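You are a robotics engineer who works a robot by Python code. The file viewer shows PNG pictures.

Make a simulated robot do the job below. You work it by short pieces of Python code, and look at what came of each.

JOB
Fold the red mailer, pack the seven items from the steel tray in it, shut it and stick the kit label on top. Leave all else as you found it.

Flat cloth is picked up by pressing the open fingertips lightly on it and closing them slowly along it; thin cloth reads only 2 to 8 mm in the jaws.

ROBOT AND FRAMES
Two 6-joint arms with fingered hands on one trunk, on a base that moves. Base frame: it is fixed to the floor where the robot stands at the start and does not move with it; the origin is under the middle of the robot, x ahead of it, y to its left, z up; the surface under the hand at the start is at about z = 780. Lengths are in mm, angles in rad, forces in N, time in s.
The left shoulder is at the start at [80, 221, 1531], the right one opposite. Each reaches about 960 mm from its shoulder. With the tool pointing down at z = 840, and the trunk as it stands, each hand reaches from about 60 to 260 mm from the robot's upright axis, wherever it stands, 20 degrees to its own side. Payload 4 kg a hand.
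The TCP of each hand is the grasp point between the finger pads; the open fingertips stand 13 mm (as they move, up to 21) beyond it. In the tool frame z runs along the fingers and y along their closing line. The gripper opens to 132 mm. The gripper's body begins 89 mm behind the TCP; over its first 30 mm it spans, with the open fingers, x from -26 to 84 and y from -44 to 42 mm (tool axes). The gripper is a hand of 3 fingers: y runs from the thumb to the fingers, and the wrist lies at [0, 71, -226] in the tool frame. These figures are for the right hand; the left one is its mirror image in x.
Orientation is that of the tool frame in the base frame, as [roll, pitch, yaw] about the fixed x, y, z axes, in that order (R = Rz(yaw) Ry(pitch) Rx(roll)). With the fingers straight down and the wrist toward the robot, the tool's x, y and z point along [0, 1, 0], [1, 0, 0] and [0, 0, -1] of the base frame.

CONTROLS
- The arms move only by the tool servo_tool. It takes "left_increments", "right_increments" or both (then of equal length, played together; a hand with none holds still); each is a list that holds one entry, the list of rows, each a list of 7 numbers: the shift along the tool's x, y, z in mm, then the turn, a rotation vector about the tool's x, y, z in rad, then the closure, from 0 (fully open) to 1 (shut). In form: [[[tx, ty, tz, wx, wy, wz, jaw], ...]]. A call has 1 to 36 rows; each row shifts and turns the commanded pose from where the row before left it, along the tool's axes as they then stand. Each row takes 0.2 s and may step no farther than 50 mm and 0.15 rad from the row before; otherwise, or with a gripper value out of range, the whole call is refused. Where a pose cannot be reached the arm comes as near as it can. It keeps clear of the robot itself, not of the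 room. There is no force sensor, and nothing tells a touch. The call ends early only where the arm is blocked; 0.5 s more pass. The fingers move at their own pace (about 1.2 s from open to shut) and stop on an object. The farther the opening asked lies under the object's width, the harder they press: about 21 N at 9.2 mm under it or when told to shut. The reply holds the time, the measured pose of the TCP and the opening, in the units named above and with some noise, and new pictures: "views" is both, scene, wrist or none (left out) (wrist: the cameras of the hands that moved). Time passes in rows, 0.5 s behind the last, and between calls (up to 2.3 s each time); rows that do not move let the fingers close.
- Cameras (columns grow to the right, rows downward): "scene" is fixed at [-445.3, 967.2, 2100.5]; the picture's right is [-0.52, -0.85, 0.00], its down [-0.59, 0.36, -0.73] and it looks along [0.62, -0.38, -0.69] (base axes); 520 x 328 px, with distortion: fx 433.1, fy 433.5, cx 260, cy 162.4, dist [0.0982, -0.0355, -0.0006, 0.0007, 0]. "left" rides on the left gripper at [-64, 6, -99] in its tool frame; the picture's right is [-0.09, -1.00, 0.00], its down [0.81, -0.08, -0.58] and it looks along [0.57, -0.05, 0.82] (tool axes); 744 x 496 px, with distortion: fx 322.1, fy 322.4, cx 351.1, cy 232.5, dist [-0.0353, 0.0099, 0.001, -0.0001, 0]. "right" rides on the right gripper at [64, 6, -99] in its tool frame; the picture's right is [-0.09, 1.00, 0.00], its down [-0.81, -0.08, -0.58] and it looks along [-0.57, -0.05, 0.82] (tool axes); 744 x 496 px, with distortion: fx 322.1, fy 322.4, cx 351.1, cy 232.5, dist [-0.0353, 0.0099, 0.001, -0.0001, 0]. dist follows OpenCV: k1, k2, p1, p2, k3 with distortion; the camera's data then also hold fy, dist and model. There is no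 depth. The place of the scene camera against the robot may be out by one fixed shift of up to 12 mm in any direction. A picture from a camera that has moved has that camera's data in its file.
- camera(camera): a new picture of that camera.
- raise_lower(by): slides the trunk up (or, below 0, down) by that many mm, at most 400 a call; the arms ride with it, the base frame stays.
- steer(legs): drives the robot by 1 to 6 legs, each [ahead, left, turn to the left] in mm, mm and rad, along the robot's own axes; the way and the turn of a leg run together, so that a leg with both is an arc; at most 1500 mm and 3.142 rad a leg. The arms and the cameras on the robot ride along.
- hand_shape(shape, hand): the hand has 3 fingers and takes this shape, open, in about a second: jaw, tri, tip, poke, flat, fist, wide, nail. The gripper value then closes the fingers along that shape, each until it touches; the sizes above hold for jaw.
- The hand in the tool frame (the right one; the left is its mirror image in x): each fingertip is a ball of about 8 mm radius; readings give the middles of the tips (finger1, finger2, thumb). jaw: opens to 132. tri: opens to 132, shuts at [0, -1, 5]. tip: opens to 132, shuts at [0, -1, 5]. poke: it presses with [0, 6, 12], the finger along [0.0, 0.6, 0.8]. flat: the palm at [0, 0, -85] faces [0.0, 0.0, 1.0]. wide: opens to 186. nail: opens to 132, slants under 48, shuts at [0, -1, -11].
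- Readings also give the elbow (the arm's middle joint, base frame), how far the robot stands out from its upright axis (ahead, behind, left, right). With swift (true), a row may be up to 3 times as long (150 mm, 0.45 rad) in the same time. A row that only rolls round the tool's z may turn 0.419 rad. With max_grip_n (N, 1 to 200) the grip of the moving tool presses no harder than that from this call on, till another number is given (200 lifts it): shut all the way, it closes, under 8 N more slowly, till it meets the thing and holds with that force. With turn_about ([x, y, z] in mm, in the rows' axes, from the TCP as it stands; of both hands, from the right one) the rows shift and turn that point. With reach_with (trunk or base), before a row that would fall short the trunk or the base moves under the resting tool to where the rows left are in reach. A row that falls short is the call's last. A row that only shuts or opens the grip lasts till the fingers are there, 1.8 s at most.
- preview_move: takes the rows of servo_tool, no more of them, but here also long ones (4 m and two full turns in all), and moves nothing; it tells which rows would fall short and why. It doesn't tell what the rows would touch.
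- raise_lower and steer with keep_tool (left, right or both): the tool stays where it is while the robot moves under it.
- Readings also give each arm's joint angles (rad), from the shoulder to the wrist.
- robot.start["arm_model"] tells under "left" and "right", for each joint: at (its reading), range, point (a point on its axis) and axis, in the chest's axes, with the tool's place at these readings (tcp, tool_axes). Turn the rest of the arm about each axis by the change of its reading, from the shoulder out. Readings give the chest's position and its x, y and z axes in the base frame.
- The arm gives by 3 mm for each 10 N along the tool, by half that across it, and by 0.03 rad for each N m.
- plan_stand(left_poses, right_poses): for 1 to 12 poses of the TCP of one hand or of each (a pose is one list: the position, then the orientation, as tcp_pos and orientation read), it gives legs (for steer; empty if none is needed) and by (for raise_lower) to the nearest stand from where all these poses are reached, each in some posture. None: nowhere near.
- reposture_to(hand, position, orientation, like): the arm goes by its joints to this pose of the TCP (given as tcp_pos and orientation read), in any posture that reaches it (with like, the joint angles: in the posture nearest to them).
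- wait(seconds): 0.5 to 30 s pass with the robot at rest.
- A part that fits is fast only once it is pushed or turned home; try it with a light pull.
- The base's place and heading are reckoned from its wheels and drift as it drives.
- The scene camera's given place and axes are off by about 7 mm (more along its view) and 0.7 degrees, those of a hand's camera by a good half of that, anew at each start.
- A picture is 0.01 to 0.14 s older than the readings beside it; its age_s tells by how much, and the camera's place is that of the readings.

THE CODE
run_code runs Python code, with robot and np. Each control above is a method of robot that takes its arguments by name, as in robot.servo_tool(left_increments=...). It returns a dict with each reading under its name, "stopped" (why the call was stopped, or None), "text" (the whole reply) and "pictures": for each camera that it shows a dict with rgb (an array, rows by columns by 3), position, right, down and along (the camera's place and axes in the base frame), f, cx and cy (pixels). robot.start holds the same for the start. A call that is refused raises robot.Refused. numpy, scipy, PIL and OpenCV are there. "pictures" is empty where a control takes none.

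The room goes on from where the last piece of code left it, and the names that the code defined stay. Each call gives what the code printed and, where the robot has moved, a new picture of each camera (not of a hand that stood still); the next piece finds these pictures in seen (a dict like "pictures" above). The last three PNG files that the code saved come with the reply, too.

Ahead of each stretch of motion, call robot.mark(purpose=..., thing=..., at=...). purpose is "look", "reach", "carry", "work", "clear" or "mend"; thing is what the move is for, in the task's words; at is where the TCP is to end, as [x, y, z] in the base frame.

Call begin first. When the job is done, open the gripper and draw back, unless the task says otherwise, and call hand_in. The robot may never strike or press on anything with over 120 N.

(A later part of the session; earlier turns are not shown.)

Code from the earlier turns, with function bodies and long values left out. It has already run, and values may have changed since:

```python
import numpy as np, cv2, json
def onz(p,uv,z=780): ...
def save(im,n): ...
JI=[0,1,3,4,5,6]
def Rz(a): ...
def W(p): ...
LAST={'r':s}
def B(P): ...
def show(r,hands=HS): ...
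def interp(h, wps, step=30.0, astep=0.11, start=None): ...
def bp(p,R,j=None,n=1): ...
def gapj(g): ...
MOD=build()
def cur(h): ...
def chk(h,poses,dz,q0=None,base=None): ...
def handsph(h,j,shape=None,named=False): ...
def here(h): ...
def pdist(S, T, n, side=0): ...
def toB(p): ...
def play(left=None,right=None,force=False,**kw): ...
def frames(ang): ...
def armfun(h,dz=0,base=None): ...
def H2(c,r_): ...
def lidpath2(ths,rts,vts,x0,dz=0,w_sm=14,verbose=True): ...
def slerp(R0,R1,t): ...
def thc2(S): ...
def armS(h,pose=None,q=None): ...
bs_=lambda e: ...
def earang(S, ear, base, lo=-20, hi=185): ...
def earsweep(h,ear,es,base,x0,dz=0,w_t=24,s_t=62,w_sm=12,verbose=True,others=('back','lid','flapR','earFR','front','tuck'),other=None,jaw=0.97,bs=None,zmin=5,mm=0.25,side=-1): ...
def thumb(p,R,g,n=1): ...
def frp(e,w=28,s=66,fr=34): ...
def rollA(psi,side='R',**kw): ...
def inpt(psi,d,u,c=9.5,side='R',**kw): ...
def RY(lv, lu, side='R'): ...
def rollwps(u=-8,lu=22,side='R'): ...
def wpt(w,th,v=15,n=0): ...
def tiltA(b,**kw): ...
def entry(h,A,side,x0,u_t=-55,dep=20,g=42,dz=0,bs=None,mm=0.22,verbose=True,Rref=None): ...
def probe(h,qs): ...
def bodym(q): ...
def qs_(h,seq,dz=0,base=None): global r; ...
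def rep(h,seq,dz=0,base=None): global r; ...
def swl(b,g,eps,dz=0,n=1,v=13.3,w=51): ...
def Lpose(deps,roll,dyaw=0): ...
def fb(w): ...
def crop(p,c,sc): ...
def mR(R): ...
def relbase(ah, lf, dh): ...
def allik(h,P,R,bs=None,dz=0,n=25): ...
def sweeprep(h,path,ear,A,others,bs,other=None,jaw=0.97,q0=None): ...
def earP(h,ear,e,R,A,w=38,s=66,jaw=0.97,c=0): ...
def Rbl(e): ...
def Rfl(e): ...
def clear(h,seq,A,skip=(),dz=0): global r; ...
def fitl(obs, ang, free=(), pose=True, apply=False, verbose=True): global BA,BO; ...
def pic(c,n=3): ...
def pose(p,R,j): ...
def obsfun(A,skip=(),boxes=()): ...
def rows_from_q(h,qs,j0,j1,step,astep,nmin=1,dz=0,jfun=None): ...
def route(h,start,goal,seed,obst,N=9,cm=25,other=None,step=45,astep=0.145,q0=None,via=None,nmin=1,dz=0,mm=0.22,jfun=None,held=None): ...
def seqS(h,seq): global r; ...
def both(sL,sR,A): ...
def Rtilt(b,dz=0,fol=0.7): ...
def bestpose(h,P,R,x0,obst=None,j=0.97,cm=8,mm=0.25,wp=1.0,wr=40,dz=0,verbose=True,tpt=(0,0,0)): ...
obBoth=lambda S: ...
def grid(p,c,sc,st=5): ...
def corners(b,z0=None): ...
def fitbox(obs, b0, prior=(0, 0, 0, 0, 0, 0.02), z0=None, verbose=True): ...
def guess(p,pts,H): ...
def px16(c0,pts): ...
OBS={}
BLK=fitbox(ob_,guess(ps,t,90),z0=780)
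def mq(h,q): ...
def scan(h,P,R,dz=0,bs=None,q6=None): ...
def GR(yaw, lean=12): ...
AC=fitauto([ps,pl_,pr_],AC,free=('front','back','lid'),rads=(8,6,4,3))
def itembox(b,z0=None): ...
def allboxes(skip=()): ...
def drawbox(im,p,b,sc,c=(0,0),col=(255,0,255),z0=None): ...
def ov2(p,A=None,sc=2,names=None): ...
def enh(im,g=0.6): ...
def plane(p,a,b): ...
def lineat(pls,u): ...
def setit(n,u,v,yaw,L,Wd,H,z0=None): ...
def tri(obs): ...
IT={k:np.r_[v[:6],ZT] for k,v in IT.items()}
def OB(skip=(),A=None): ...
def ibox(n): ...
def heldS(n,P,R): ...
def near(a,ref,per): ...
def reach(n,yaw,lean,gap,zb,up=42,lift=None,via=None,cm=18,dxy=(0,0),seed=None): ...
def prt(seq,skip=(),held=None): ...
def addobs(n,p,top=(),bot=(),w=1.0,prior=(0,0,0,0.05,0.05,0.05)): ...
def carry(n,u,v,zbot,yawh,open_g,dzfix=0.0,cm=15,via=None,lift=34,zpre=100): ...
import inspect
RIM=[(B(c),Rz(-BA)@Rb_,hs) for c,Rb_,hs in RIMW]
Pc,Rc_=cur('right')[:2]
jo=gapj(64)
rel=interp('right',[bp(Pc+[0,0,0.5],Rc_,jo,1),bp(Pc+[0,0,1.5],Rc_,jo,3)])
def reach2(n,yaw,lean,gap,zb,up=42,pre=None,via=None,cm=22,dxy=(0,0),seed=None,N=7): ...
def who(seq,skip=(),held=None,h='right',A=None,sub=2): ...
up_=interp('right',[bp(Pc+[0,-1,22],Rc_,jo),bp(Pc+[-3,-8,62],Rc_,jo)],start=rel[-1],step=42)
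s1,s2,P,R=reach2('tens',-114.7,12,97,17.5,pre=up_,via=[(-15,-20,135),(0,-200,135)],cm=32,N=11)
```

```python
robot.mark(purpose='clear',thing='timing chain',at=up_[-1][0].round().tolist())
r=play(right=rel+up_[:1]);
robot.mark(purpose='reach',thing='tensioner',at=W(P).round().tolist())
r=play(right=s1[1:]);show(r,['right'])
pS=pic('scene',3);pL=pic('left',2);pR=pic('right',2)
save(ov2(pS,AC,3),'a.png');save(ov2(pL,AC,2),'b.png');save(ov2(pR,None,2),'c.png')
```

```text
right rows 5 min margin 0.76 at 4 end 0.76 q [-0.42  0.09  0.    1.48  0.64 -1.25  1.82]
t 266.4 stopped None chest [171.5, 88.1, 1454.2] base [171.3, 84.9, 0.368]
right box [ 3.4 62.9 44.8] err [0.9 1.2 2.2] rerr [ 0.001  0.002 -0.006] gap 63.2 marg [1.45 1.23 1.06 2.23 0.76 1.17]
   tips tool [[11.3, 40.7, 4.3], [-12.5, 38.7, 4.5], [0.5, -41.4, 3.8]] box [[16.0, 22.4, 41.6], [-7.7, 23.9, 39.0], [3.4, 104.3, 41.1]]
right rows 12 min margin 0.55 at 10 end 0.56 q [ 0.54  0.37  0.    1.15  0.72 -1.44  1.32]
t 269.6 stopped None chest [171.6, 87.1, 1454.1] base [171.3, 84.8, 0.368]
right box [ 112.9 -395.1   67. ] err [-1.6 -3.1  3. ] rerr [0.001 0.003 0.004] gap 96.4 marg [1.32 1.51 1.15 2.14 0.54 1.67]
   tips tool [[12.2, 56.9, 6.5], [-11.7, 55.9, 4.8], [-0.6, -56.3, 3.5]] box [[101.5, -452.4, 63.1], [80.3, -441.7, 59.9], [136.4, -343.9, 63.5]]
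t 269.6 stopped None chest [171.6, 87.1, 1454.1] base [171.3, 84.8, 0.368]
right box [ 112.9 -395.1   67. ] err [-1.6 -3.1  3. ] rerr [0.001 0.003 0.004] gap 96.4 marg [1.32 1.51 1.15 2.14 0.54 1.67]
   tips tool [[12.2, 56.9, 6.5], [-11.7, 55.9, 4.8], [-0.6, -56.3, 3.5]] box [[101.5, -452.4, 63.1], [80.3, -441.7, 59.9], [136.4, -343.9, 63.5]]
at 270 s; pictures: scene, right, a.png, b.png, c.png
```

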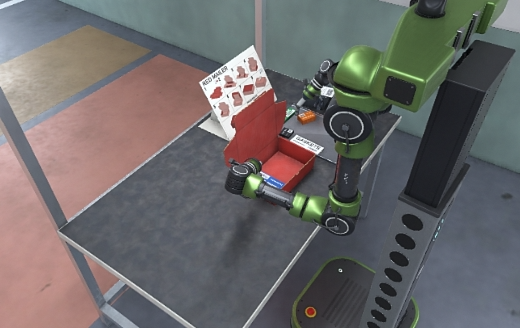

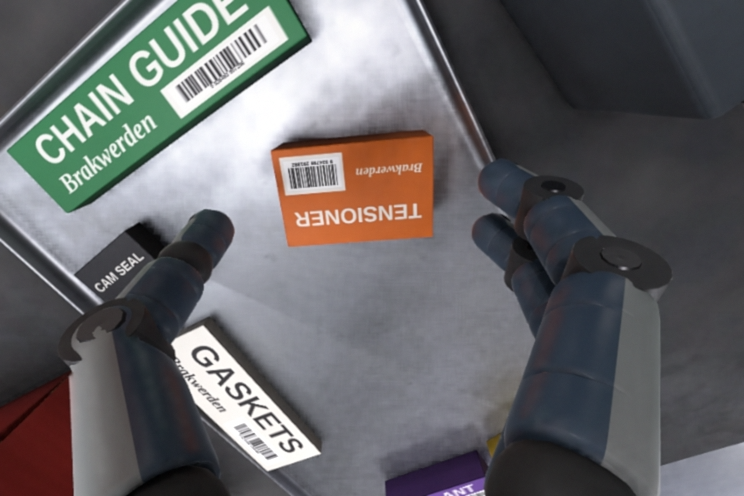

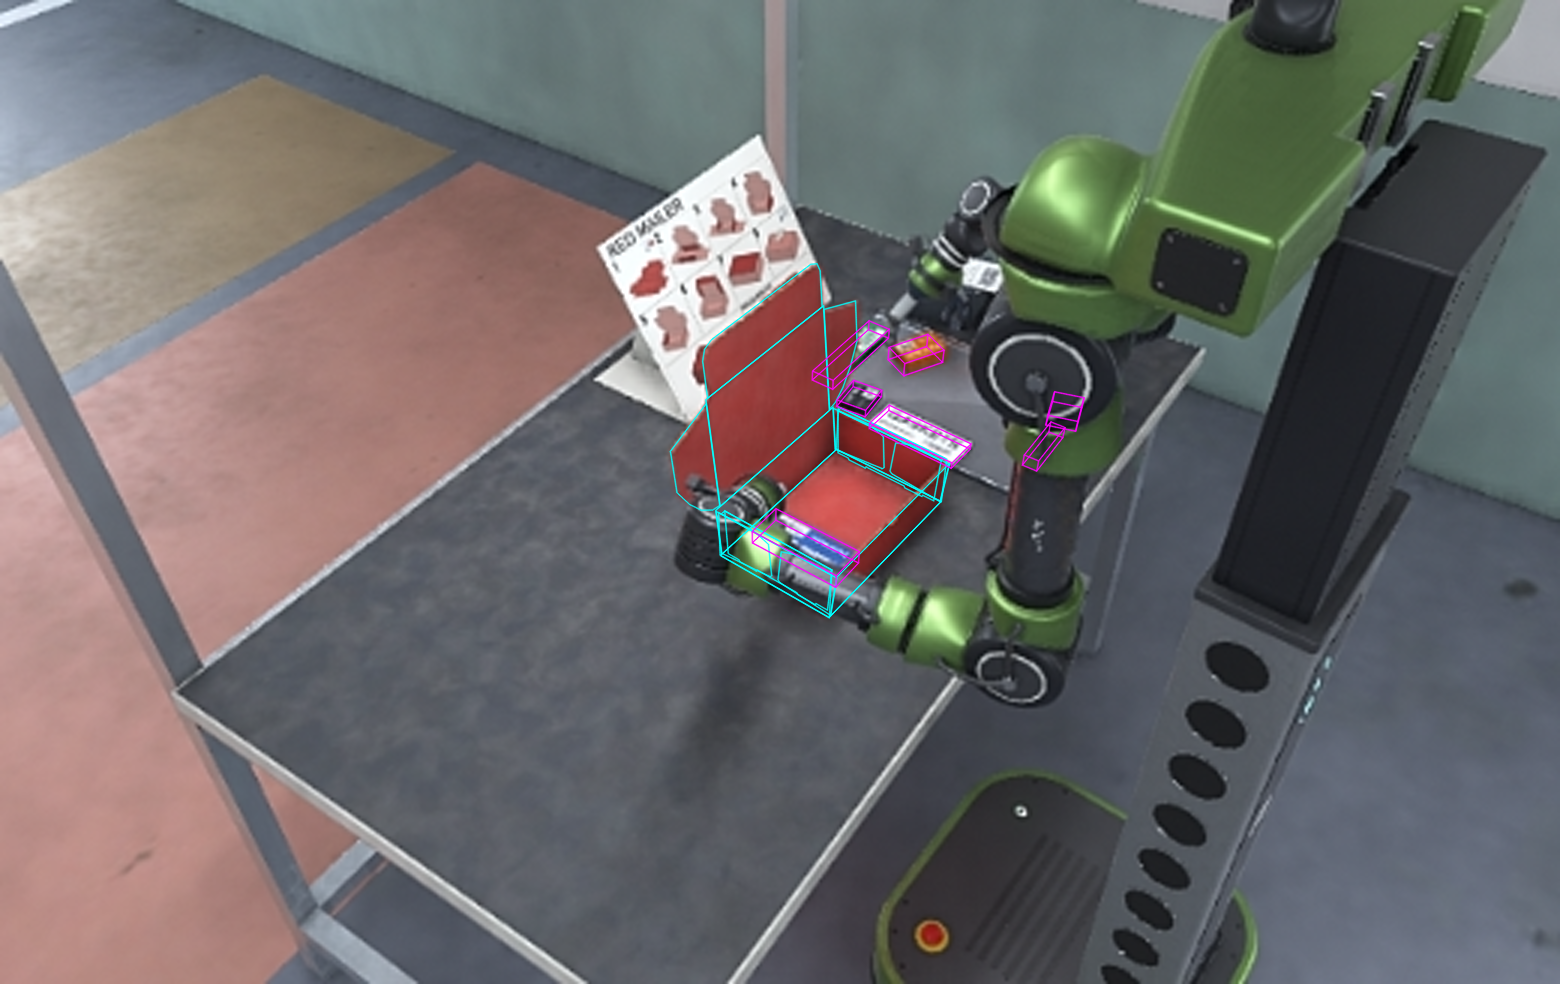

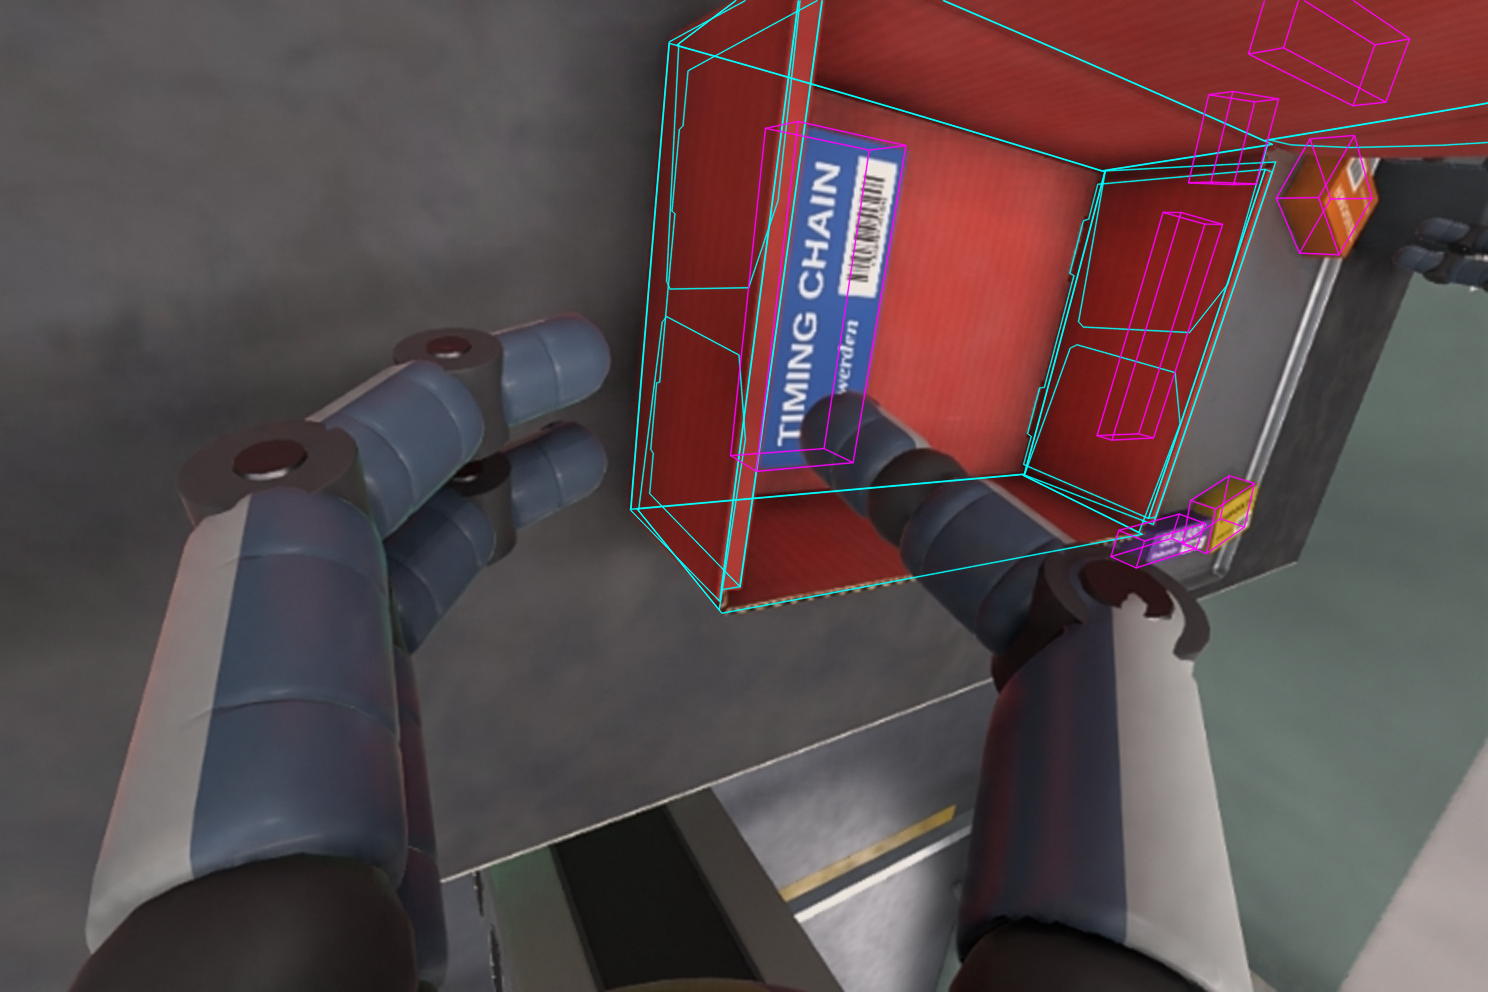

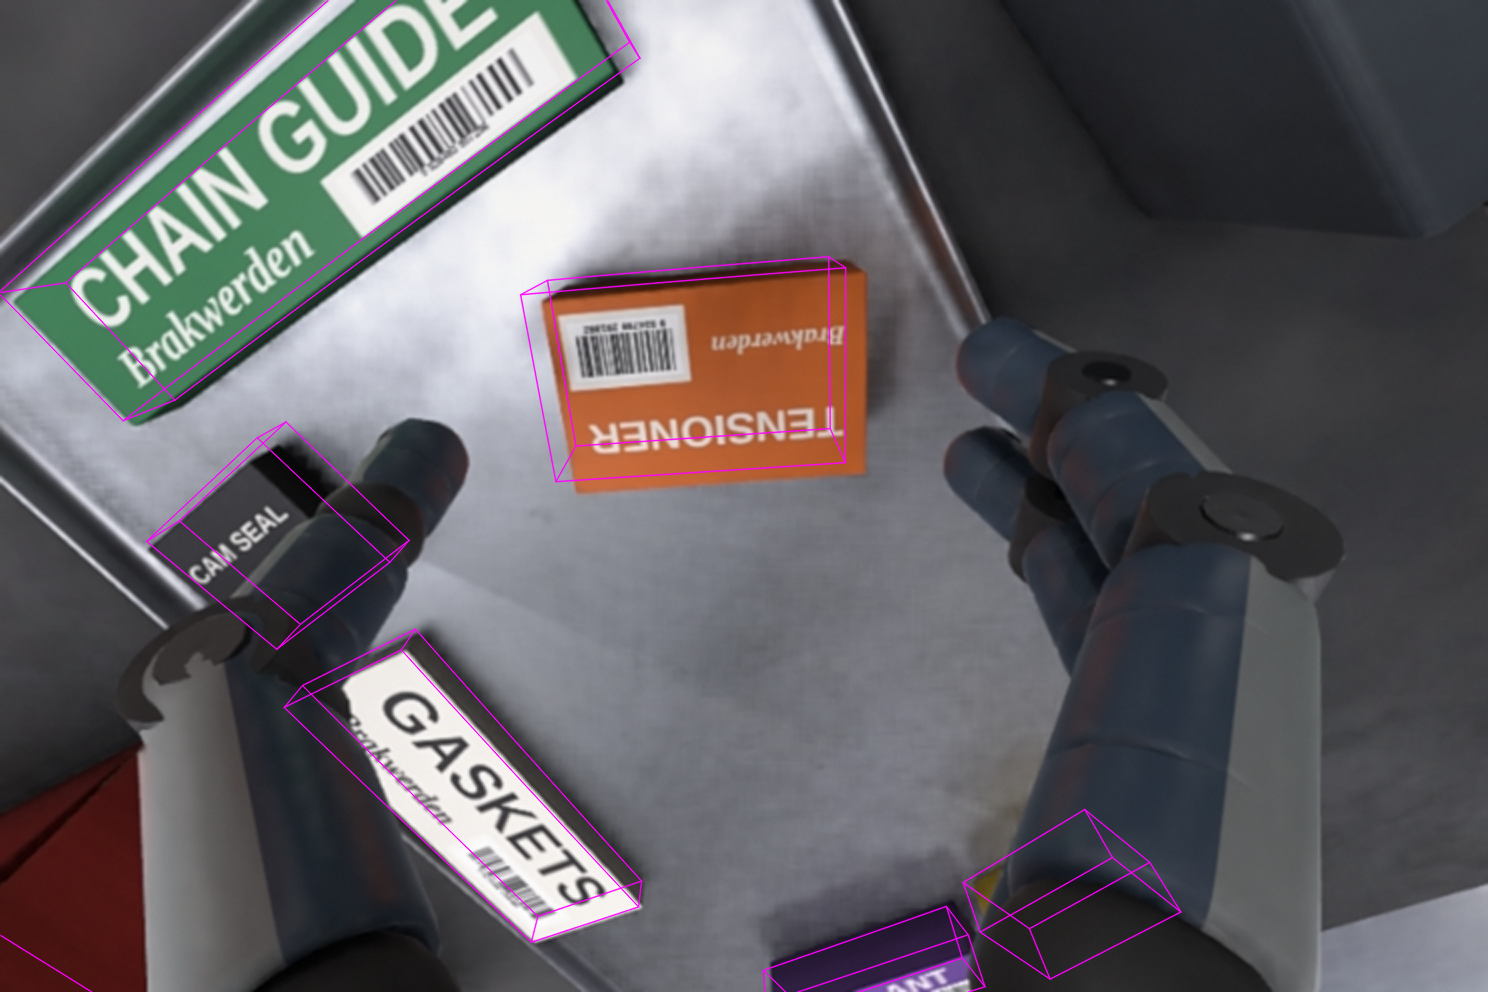

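```python
addobs('tens',pR,top=[(542,299),(866,271),(866,473),(577,493)],bot=[(849,260)],w=1.5)
addobs('guide',pR,top=[(10,300),(131,424),(618,72)],bot=[(623,83),(183,402)],w=1.5)
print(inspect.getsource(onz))
for q in [(838,0),(990,325),(818,0),(968,330),(0,245),(272,0),(0,268),(305,0),(0,482),(165,626),(0,440),(200,605)]:
    print(q,B(onz(pR,H2(*q),796)).round(),B(onz(pR,H2(*q),783)).round())
for q in [(1330,262),(1220,570)]: print(q,B(onz(pL,H2(*q),796)).round())
save(ov2(pR,None,2),'c.png')
```

```text
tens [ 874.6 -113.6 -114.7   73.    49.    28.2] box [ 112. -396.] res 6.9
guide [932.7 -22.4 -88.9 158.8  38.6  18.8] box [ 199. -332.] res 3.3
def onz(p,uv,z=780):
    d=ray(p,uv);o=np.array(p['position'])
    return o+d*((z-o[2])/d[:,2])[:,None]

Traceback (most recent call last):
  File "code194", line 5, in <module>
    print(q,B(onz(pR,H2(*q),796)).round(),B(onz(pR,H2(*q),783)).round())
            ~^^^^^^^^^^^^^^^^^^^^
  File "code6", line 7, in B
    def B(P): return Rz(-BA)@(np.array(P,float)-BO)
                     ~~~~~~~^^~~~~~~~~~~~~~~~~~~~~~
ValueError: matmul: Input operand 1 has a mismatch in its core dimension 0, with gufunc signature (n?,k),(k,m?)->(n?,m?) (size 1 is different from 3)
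at 270 s; pictures: none, as the robot has not moved
```

```python
def oz(p,q,z): return B(onz(p,np.array([H2(*q)]),780+z)[0]).round(1)
for q in [(838,0),(990,325),(818,0),(968,330),(0,245),(272,0),(0,268),(305,0),(0,482),(165,626),(0,440),(200,605)]:
    print(q,oz(pR,q,16),oz(pR,q,3))
for q in [(1330,262),(1220,570)]: print(q,oz(pL,q,16))
for H in (25,28,30):
    C=np.array([oz(pR,q,2.5+H) for q in [(542,299),(866,271),(866,473),(577,493)]]);print(H,C.mean(0),np.linalg.norm(C-np.roll(C,1,0),axis=1).round(1),oz(pR,(849,260),2.5),C[1])
save(ov2(pR,None,2),'c.png')
```

```text
(838, 0) [ 170.  -459.3   16. ] [ 171.6 -462.4    3. ]
(990, 325) [  89.2 -463.3   16. ] [  84.4 -466.8    3. ]
(818, 0) [ 172.1 -455.6   16. ] [ 173.9 -458.5    3. ]
(968, 330) [  90.7 -458.1   16. ] [  86.  -461.1    3. ]
(0, 245) [ 229.1 -255.9   16. ] [ 235.5 -242.7    3. ]
(272, 0) [ 231.3 -353.9   16. ] [ 237.8 -348.6    3. ]
(0, 268) [ 225.5 -250.9   16. ] [ 231.6 -237.4    3. ]
(305, 0) [ 227.5 -360.2   16. ] [ 233.8 -355.4    3. ]
(0, 482) [ 186.2 -196.9   16. ] [ 189.1 -179.1    3. ]
(165, 626) [ 125.3 -200.8   16. ] [ 123.3 -183.2    3. ]
(0, 440) [ 194.8 -208.8   16. ] [ 198.4 -191.9    3. ]
(200, 605) [ 125.5 -217.9   16. ] [ 123.6 -201.7    3. ]
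(1330, 262) [  74.2 -439.9   16. ]
(1220, 570) [-202.5 -455.3   16. ]
25 [ 111.1   -395.925   27.5  ] [50.1 74.3 50.1 74.9] [ 118.1 -440.6    2.5] [ 118.6 -440.    27.5]
28 [ 111.85  -396.375   30.5  ] [49.1 72.9 49.1 73.4] [ 118.1 -440.6    2.5] [ 119.2 -439.6   30.5]
30 [ 112.4   -396.725   32.5  ] [48.4 71.9 48.4 72.5] [ 118.1 -440.6    2.5] [ 119.6 -439.4   32.5]
at 270 s; pictures: c.png
```

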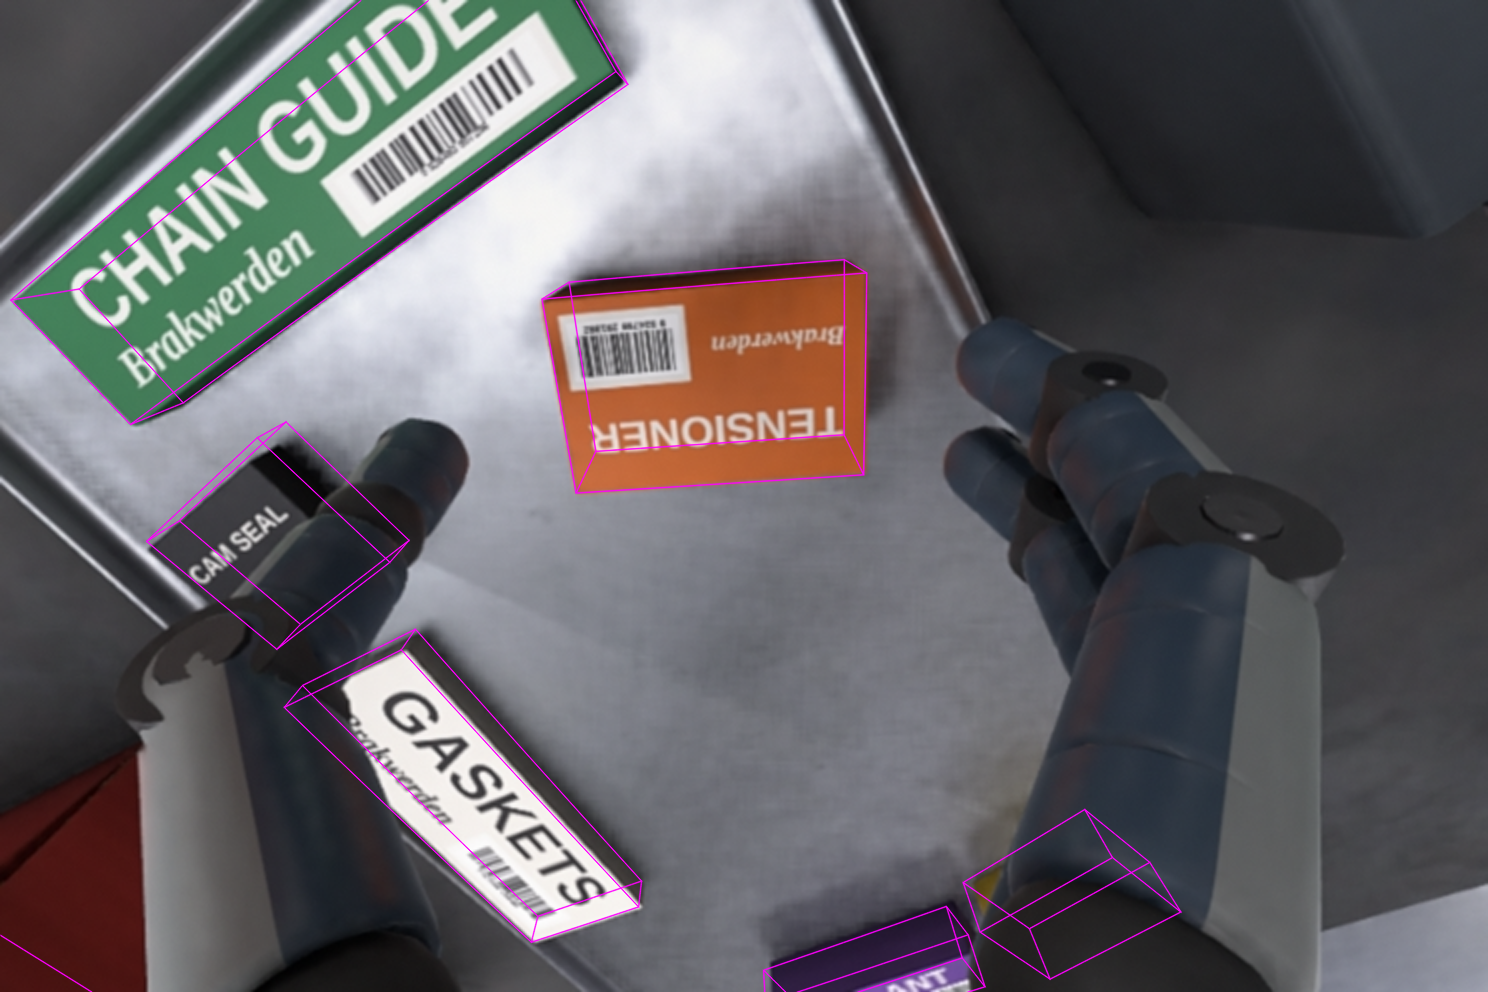

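```python
RIM=RIM[:1]+[(np.array([30,-464.,8]),Rz(np.radians(1.5)),np.array([245,3,8.5])),(np.array([234,-330.,8]),Rz(np.radians(1.5)),np.array([3,135,8.5]))]
Pc,Rc_=cur('right')[:2]
P=Pc+[-1,0.3,-42]
s2=interp('right',[bp(Pc+[-1,0.3,-14],Rc_,gapj(87)),bp(P+[0,0,12],Rc_,gapj(87)),bp(P,Rc_,gapj(87)),bp(P,Rc_,1.0)],step=30)
robot.mark(purpose='reach',thing='tensioner',at=W(P).round().tolist())
r=play(right=s2);show(r,['right'])
```

```text
right rows 4 min margin 0.60 at 0 end 0.67 q [ 0.54  0.4   0.    0.98  0.74 -1.34  1.23]
t 271.8 stopped None chest [172.6, 86.1, 1454.9] base [171.4, 84.9, 0.368]
right box [ 112.7 -391.3   23.8] err [-0.8  0.4  1.8] rerr [-0.001  0.004  0.005] gap 68.9 marg [1.33 1.53 0.99 2.13 0.65 1.76]
   tips tool [[11.7, 44.8, 5.7], [-11.5, 45.5, 4.3], [0.7, -41.5, 4.7]] box [[105.7, -437.3, 20.7], [84.4, -428.4, 17.3], [131.4, -354.2, 19.3]]
t 271.8 stopped None chest [172.6, 86.1, 1454.9] base [171.4, 84.9, 0.368]
right box [ 112.7 -391.3   23.8] err [-0.8  0.4  1.8] rerr [-0.001  0.004  0.005] gap 68.9 marg [1.33 1.53 0.99 2.13 0.65 1.76]
   tips tool [[11.7, 44.8, 5.7], [-11.5, 45.5, 4.3], [0.7, -41.5, 4.7]] box [[105.7, -437.3, 20.7], [84.4, -428.4, 17.3], [131.4, -354.2, 19.3]]
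at 272 s; pictures: scene, right
```

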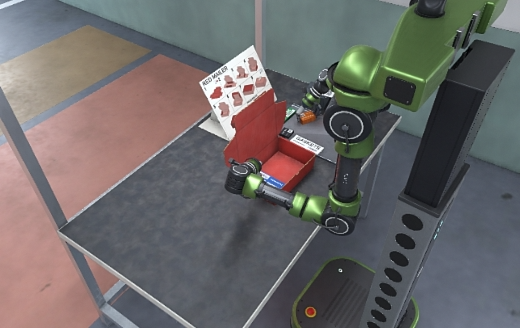

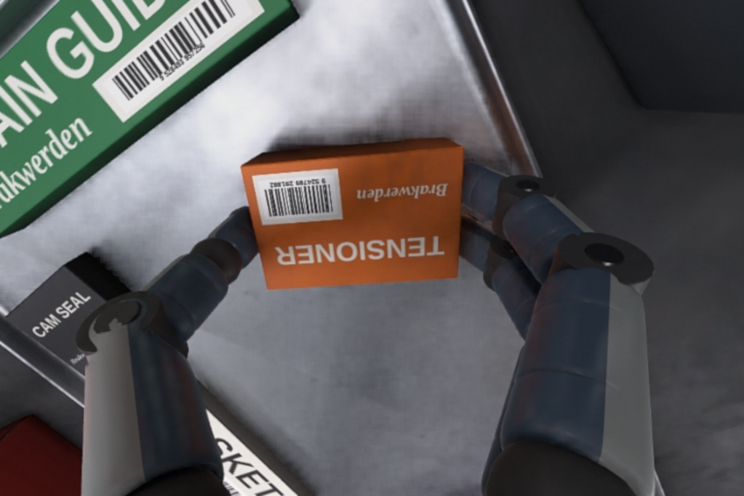

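```python
pR=pic('right',2)
C=np.array([oz(pR,q,30.5) for q in [(483,329),(927,290),(918,553),(533,578)]]);print(C.mean(0),np.linalg.norm(C-np.roll(C,1,0),axis=1).round(1),np.degrees(np.arctan2(*(C[1]+C[2]-C[0]-C[3])[1::-1])))
e=C[1]+C[2]-C[0]-C[3];setit('tens',*C.mean(0)[:2],np.degrees(np.arctan2(e[1],e[0])),73,49,28,2.5)
save(ov2(pR,None,2),'c.png')
def carry2(n,u,v,zbot,yawh,dzfix=0.0,cm=28,via=None,lift=34,zpre=100,N=11,seed=None,Rf=None):
    r=LAST['r'];Pm=B(r['right_tcp_pos']);Pc,Rc_=cur('right')[:2];c,ya,dim=ibox(n);held=heldS(n,Pm,Rc_)
    y0=np.degrees(np.arctan2(Rc_[1,1],Rc_[0,1]));dy=(yawh-y0+180)%360-180;Rd=Rz(np.radians(dy));R=Rd@Rc_
    P=np.array([u,v,zbot])+Rd@(Pm-c)+[0,0,Pc[2]-Pm[2]+dzfix]
    s=interp('right',[bp(Pc+[0,0,10],Rc_,1.0),bp(Pc+[0,0,lift],Rc_,1.0)],step=30)
    pre=P+[0,0,zpre-zbot]
    jh=gapj(r['right_finger_gap'])
    rt=route('right',(s[-1][0],s[-1][1],jh),pose(pre,R,jh),seed or [-0.2,0,0,1.7,0.6,-1.4,1.8],OB((n,)),N=N,via=via,cm=cm,other=lambda x:armS('left'),held=held)
    s+=[(p[0],p[1],1.0) for p in rt]
    s2=interp('right',[bp(P+[0,0,12],R,1.0),bp(P,R,1.0)],start=s[-1],step=32)
    new=(n,u,v,ya+dy,*dim,zbot)
    who([(p[0],p[1],jh) for p in s+s2],(n,),held)
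    return s,s2,P,R,new
s1,s2,P,R,new=carry2('tens',42,-42,2.5,-90,via=[(50,-290,120),(25,-170,145)],zpre=85)
```

```text
[ 113.45  -395.325   30.5  ] [48.9 72.8 48.8 74.4] -114.21532673824429
right 15 rows; margin 0.43 (row 6, joint 4) body 0.53 (row 4) low -2
(114,-392,32|26 guide-held) (114,-392,56|28 guide-held) (99,-353,70|44 guide-held) (83,-315,85|41 seal-th00) (67,-278,100|36 flapR-th20) (52,-240,115|33 flapR-th20) (41,-201,130|25 flapR-held) (36,-159,137|26 outR-th00) (34,-115,138|29 outR-held) (33,-73,130|24 inR-f200) (40,-39,104|12 lid-cam) (40,-39,81|10 lid-cam) (40,-39,57|7 lid-cam) (40,-39,34|5 lid-cam) (40,-39,22|-3 base-f200)
at 272 s; pictures: c.png
```

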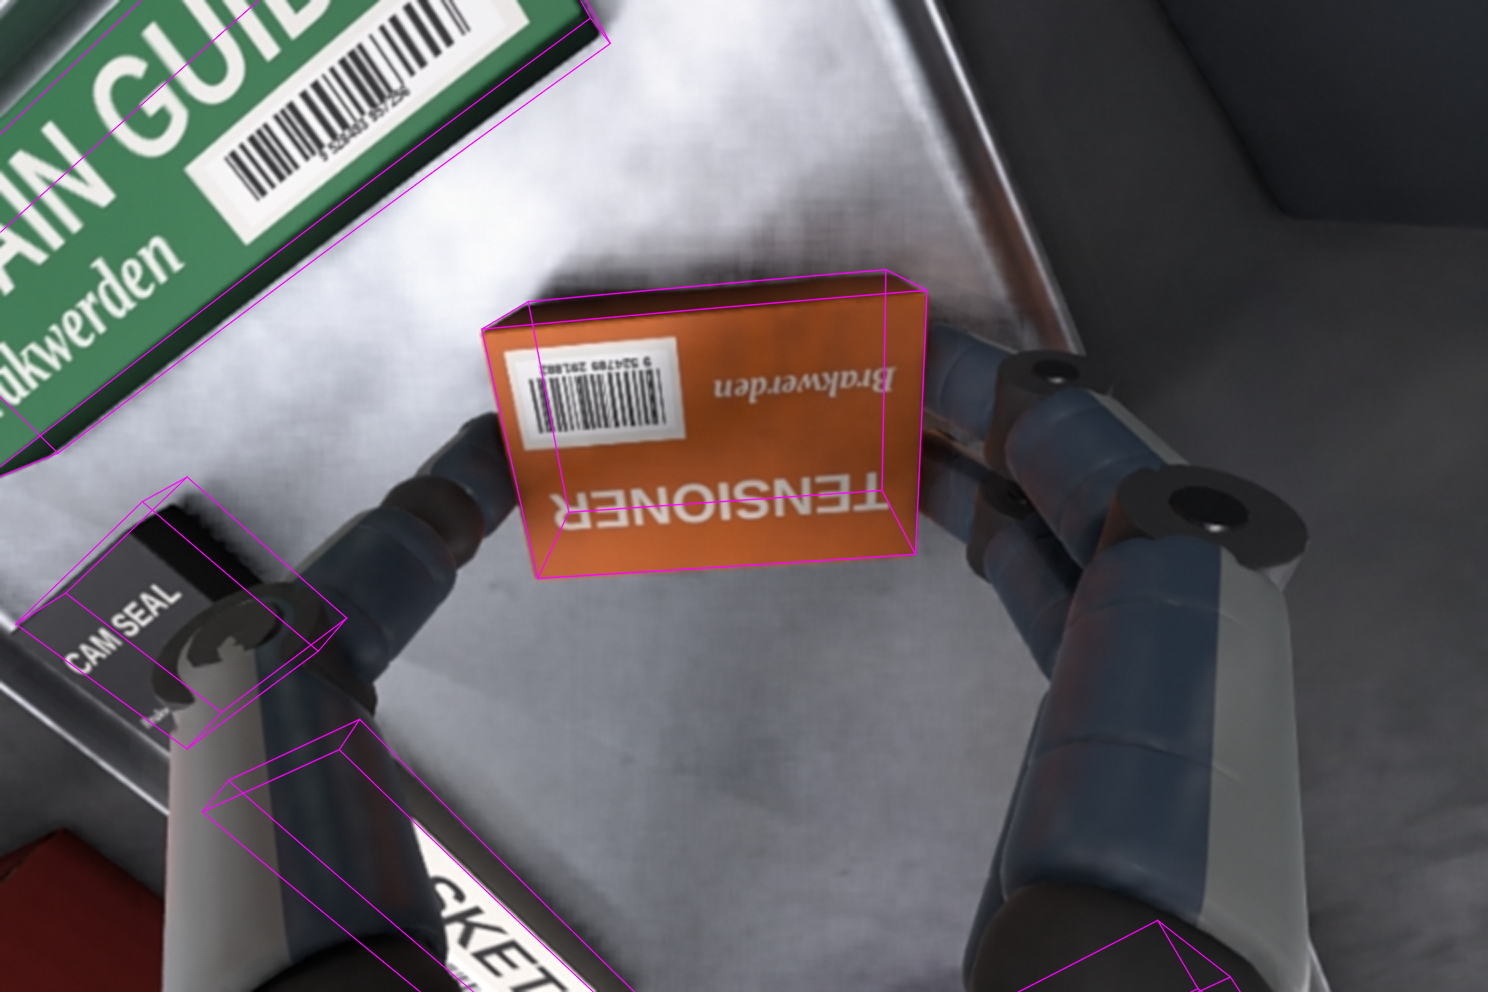

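```python
s1,s2,P,R,new=carry2('tens',36,-55,2.5,-90,via=[(45,-290,120),(22,-170,145)],zpre=85,cm=30)
robot.mark(purpose='carry',thing='tensioner',at=W(P).round().tolist())
r=play(right=s1+s2);show(r,['right']);setit(*new)
pL=pic('left',2);pR=pic('right',2)
save(ov2(pL,AC,1.5),'b.png');save(ov2(pR,AC,1.5),'c.png')
```

```text
right 15 rows; margin 0.41 (row 6, joint 4) body 0.51 (row 5) low -2
(114,-392,32|26 guide-held) (114,-392,56|28 guide-held) (98,-354,70|44 guide-held) (83,-317,84|42 seal-th00) (66,-280,100|39 flapR-th20) (51,-244,115|35 flapR-th20) (39,-205,130|27 flapR-held) (35,-163,138|28 outR-th00) (33,-121,141|31 flapR-cam) (31,-78,136|27 inR-f200) (34,-52,104|18 lid-cam) (34,-52,81|16 lid-cam) (34,-52,57|13 lid-cam) (34,-52,34|8 base-f200) (34,-52,22|-3 base-f200)
right rows 15 min margin 0.41 at 6 end 0.74 q [-0.14  0.03  0.    1.48  0.7  -1.27  1.51]
t 275.3 stopped None chest [169.3, 86.9, 1455.7] base [171.3, 84.8, 0.368]
right box [ 33.4 -51.1  30.3] err [-0.2  0.6  8.3] rerr [-0.001 -0.005 -0.004] gap 68.5 marg [1.72 1.17 1.05 2.17 0.72 1.47]
   tips tool [[12.3, 45.1, 5.1], [-11.5, 45.5, 4.3], [0.7, -41.5, 4.7]] box [[46.3, -96.2, 28.0], [22.9, -96.6, 23.8], [35.2, -9.6, 25.8]]
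t 275.3 stopped None chest [169.3, 86.9, 1455.7] base [171.3, 84.8, 0.368]
right box [ 33.4 -51.1  30.3] err [-0.2  0.6  8.3] rerr [-0.001 -0.005 -0.004] gap 68.5 marg [1.72 1.17 1.05 2.17 0.72 1.47]
   tips tool [[12.3, 45.1, 5.1], [-11.5, 45.5, 4.3], [0.7, -41.5, 4.7]] box [[46.3, -96.2, 28.0], [22.9, -96.6, 23.8], [35.2, -9.6, 25.8]]
at 275 s; pictures: scene, right, b.png, c.png
```

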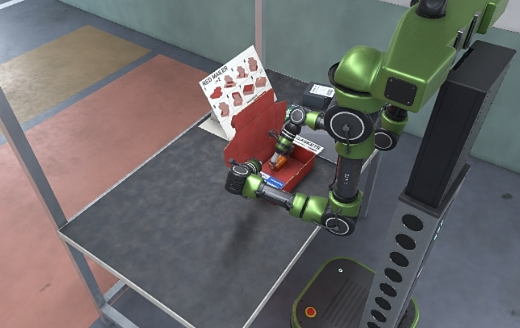

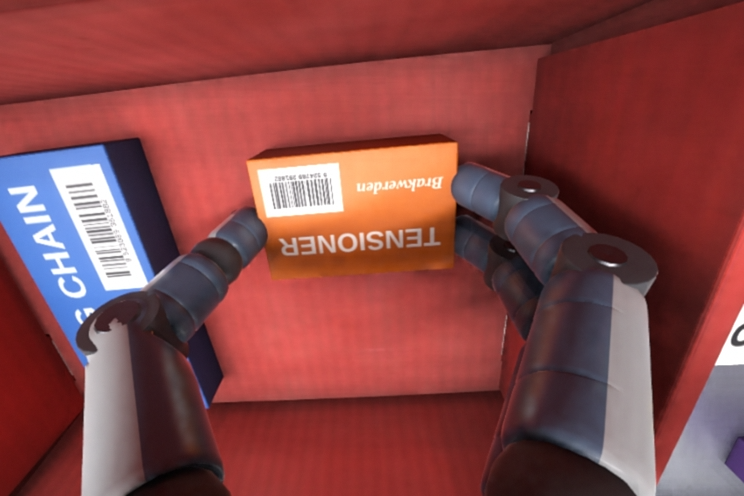

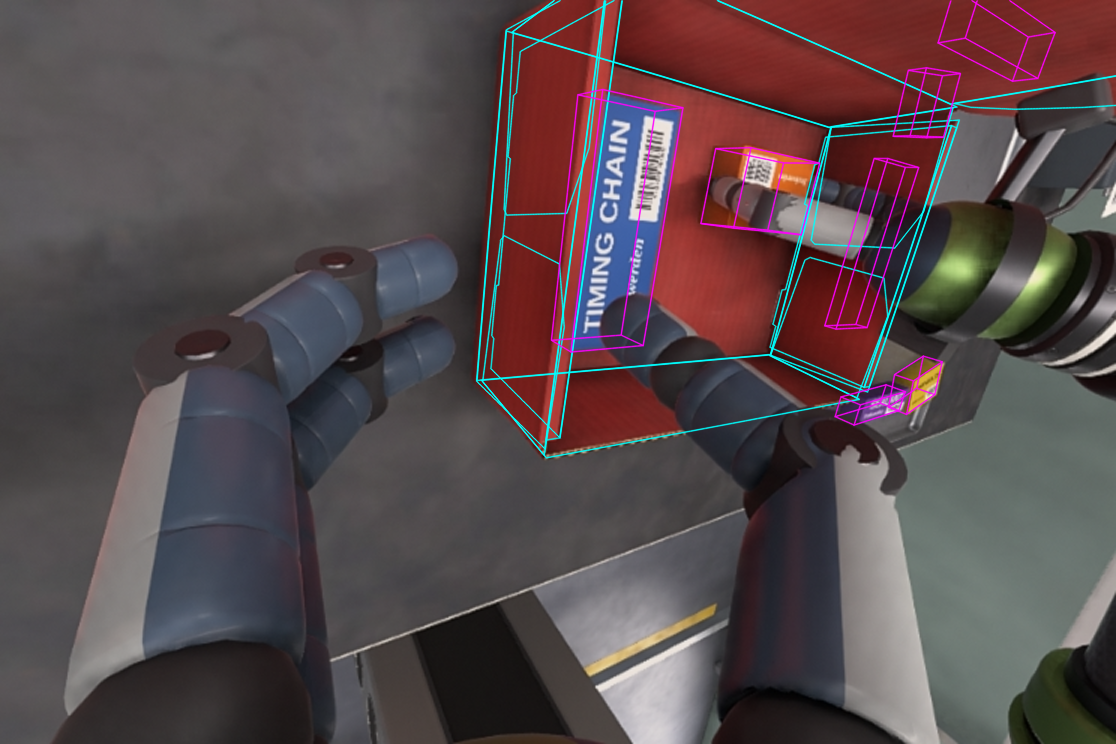

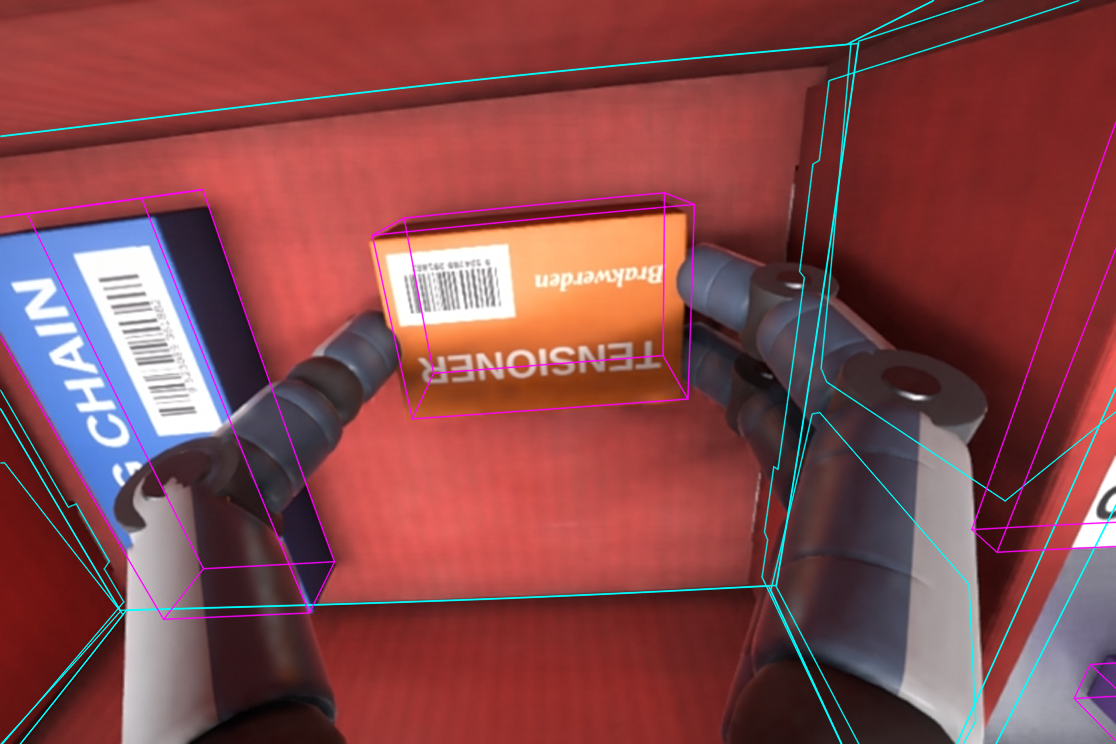

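```python
setit('tens',34,-54,-90,73,49,28,2.5)
pT=OBS['tens'][-1][0]
for q in [(148,545),(250,455),(285,445),(200,600)]: print(q,oz(pT,q,15.5),oz(pT,q,2.5))
print(ibox('seal'))
c,ya,dim=ibox('seal')
for yaw,lean in((-82,12),(-82,0),(-82,6),(-82,-6),(-172,0),(-172,10)):
    R=GR(yaw,lean);P=np.array([c[0],c[1],14])-R@np.array([0,0,4.6]);print(yaw,lean,scan('right',P,R)[0]);
    try: who([pose(P+[0,0,40],R,gapj(68)),pose(P,R,gapj(68))],('seal',))
    except Exception as e: print(e)
```

```text
(148, 545) [ 149.2 -219.7   15.5] [ 149.1 -203.6    2.5]
(250, 455) [ 155.1 -270.5   15.5] [ 155.5 -258.6    2.5]
(285, 445) [ 152.3 -281.8   15.5] [ 152.5 -270.7    2.5]
(200, 600) [ 126.8 -218.7   15.5] [ 125.  -202.7    2.5]
(array([ 129.388, -251.721,    2.5  ]), np.float64(-82.27702772421593), array([56.409, 50.129, 13.112]))
-82 12 0.47161623964607546
right 2 rows; margin 0.36 (row 0, joint 4) body 0.87 (row 0) low -5
(128,-252,58|7 flapR-body) (128,-252,18|1 rim-th01)
-82 0 0.37579852687210225
right 2 rows; margin 0.31 (row 0, joint 4) body 1.07 (row 0) low -3
(129,-252,59|7 flapR-body) (129,-252,19|1 rim-th01)
-82 6 0.4471822887427841
right 2 rows; margin 0.33 (row 0, joint 4) body 0.97 (row 0) low -4
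(129,-252,59|5 flapR-body) (129,-252,19|1 rim-th01)
-82 -6 -1
right 2 rows; margin -1.01 (row 1, joint 2) body 1.20 (row 0) low -4
(130,-252,59|13 flapR-body) (130,-252,19|1 rim-th01)
-172 0 0.3156517296757304
right 2 rows; margin 0.27 (row 0, joint 5) body 0.89 (row 0) low -3
(129,-252,59|5 flapR-body) (129,-252,19|-2 gask-f201)
-172 10 0.18066744915402522
right 2 rows; margin 0.17 (row 0, joint 5) body 1.05 (row 0) low -5
(129,-251,59|-21 flapR-body) (129,-251,19|-20 flapR-body)
at 275 s; pictures: none, as the robot has not moved
```

```python
setit('seal',126,-248,-83,51.5,52,13,2.5)
Pc,Rc_=cur('right')[:2]
jo=gapj(80)
rel=interp('right',[bp(Pc+[0,0,6],Rc_,jo,1),bp(Pc+[0,0,8],Rc_,jo,2)])
up_=interp('right',[bp(Pc+[-2,0,34],Rc_,jo),bp(Pc+[-8,0,72],Rc_,jo)],start=rel[-1],step=42)
s1,s2,P,R=reach2('seal',-83,0,62,14,pre=up_,via=[(10,-120,140),(35,-250,110)],cm=30,N=11,dxy=(-2,-9),up=34)
who(s1)
```

```text
right 10 rows; margin 0.26 (row 7, joint 4) body 0.47 (row 5) low 31
(32,-52,56|5 tens-f200) (26,-52,94|20 lid-cam) (32,-63,134|21 inR-f200) (37,-105,143|25 inR-f200) (41,-149,137|31 flapR-cam) (48,-191,125|28 outR-th00) (63,-226,104|27 flapR-cam) (84,-254,78|29 flapR-th20) (106,-264,61|27 flapR-th20) (124,-257,53|10 flapR-body)
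at 275 s; pictures: none, as the robot has not moved
```

```python
robot.mark(purpose='clear',thing='tensioner',at=up_[-1][0].round().tolist())
r=play(right=rel+up_[:1])
robot.mark(purpose='reach',thing='cam seal',at=W(P).round().tolist())
r=play(right=s1[1:]);show(r,['right'])
pS=pic('scene',3);pL=pic('left',2);pR=pic('right',3)
save(ov2(pL,AC,1.5),'b.png');save(ov2(pR,AC,2),'c.png')
```

```text
right rows 4 min margin 0.66 at 3 end 0.66 q [-0.14  0.02  0.    1.59  0.68 -1.35  1.57]
t 276.6 stopped None chest [172.7, 86.8, 1454.7] base [171.4, 84.9, 0.368]
right box [ 31.6 -49.8  59.5] err [0.  1.9 3.5] rerr [ 0.004  0.003 -0.001] gap 78.6 marg [1.72 1.15 0.94 2.18 0.65 1.42]
   tips tool [[11.7, 46.9, 4.8], [-11.2, 49.1, 5.0], [0.6, -49.1, 3.5]] box [[44.0, -96.7, 57.0], [21.7, -98.8, 52.1], [33.0, -0.7, 56.4]]
right rows 9 min margin 0.25 at 6 end 0.31 q [ 0.28  0.51  0.    0.91  0.64 -1.7   1.17]
t 279.0 stopped None chest [172.6, 86.5, 1453.2] base [171.3, 84.9, 0.368]
right box [ 124.1 -256.2   55.4] err [0.1 0.8 2.8] rerr [-0.001  0.008  0.003] gap 62.3 marg [1.59 1.65 0.91 2.22 0.28 1.82]
   tips tool [[11.1, 39.9, 4.8], [-11.6, 39.4, 5.2], [-0.3, -38.8, 4.3]] box [[140.1, -294.4, 50.4], [117.5, -296.7, 50.2], [119.0, -217.7, 51.2]]
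t 279.0 stopped None chest [172.6, 86.5, 1453.2] base [171.3, 84.9, 0.368]
right box [ 124.1 -256.2   55.4] err [0.1 0.8 2.8] rerr [-0.001  0.008  0.003] gap 62.3 marg [1.59 1.65 0.91 2.22 0.28 1.82]
   tips tool [[11.1, 39.9, 4.8], [-11.6, 39.4, 5.2], [-0.3, -38.8, 4.3]] box [[140.1, -294.4, 50.4], [117.5, -296.7, 50.2], [119.0, -217.7, 51.2]]
at 279 s; pictures: scene, right, b.png, c.png
```

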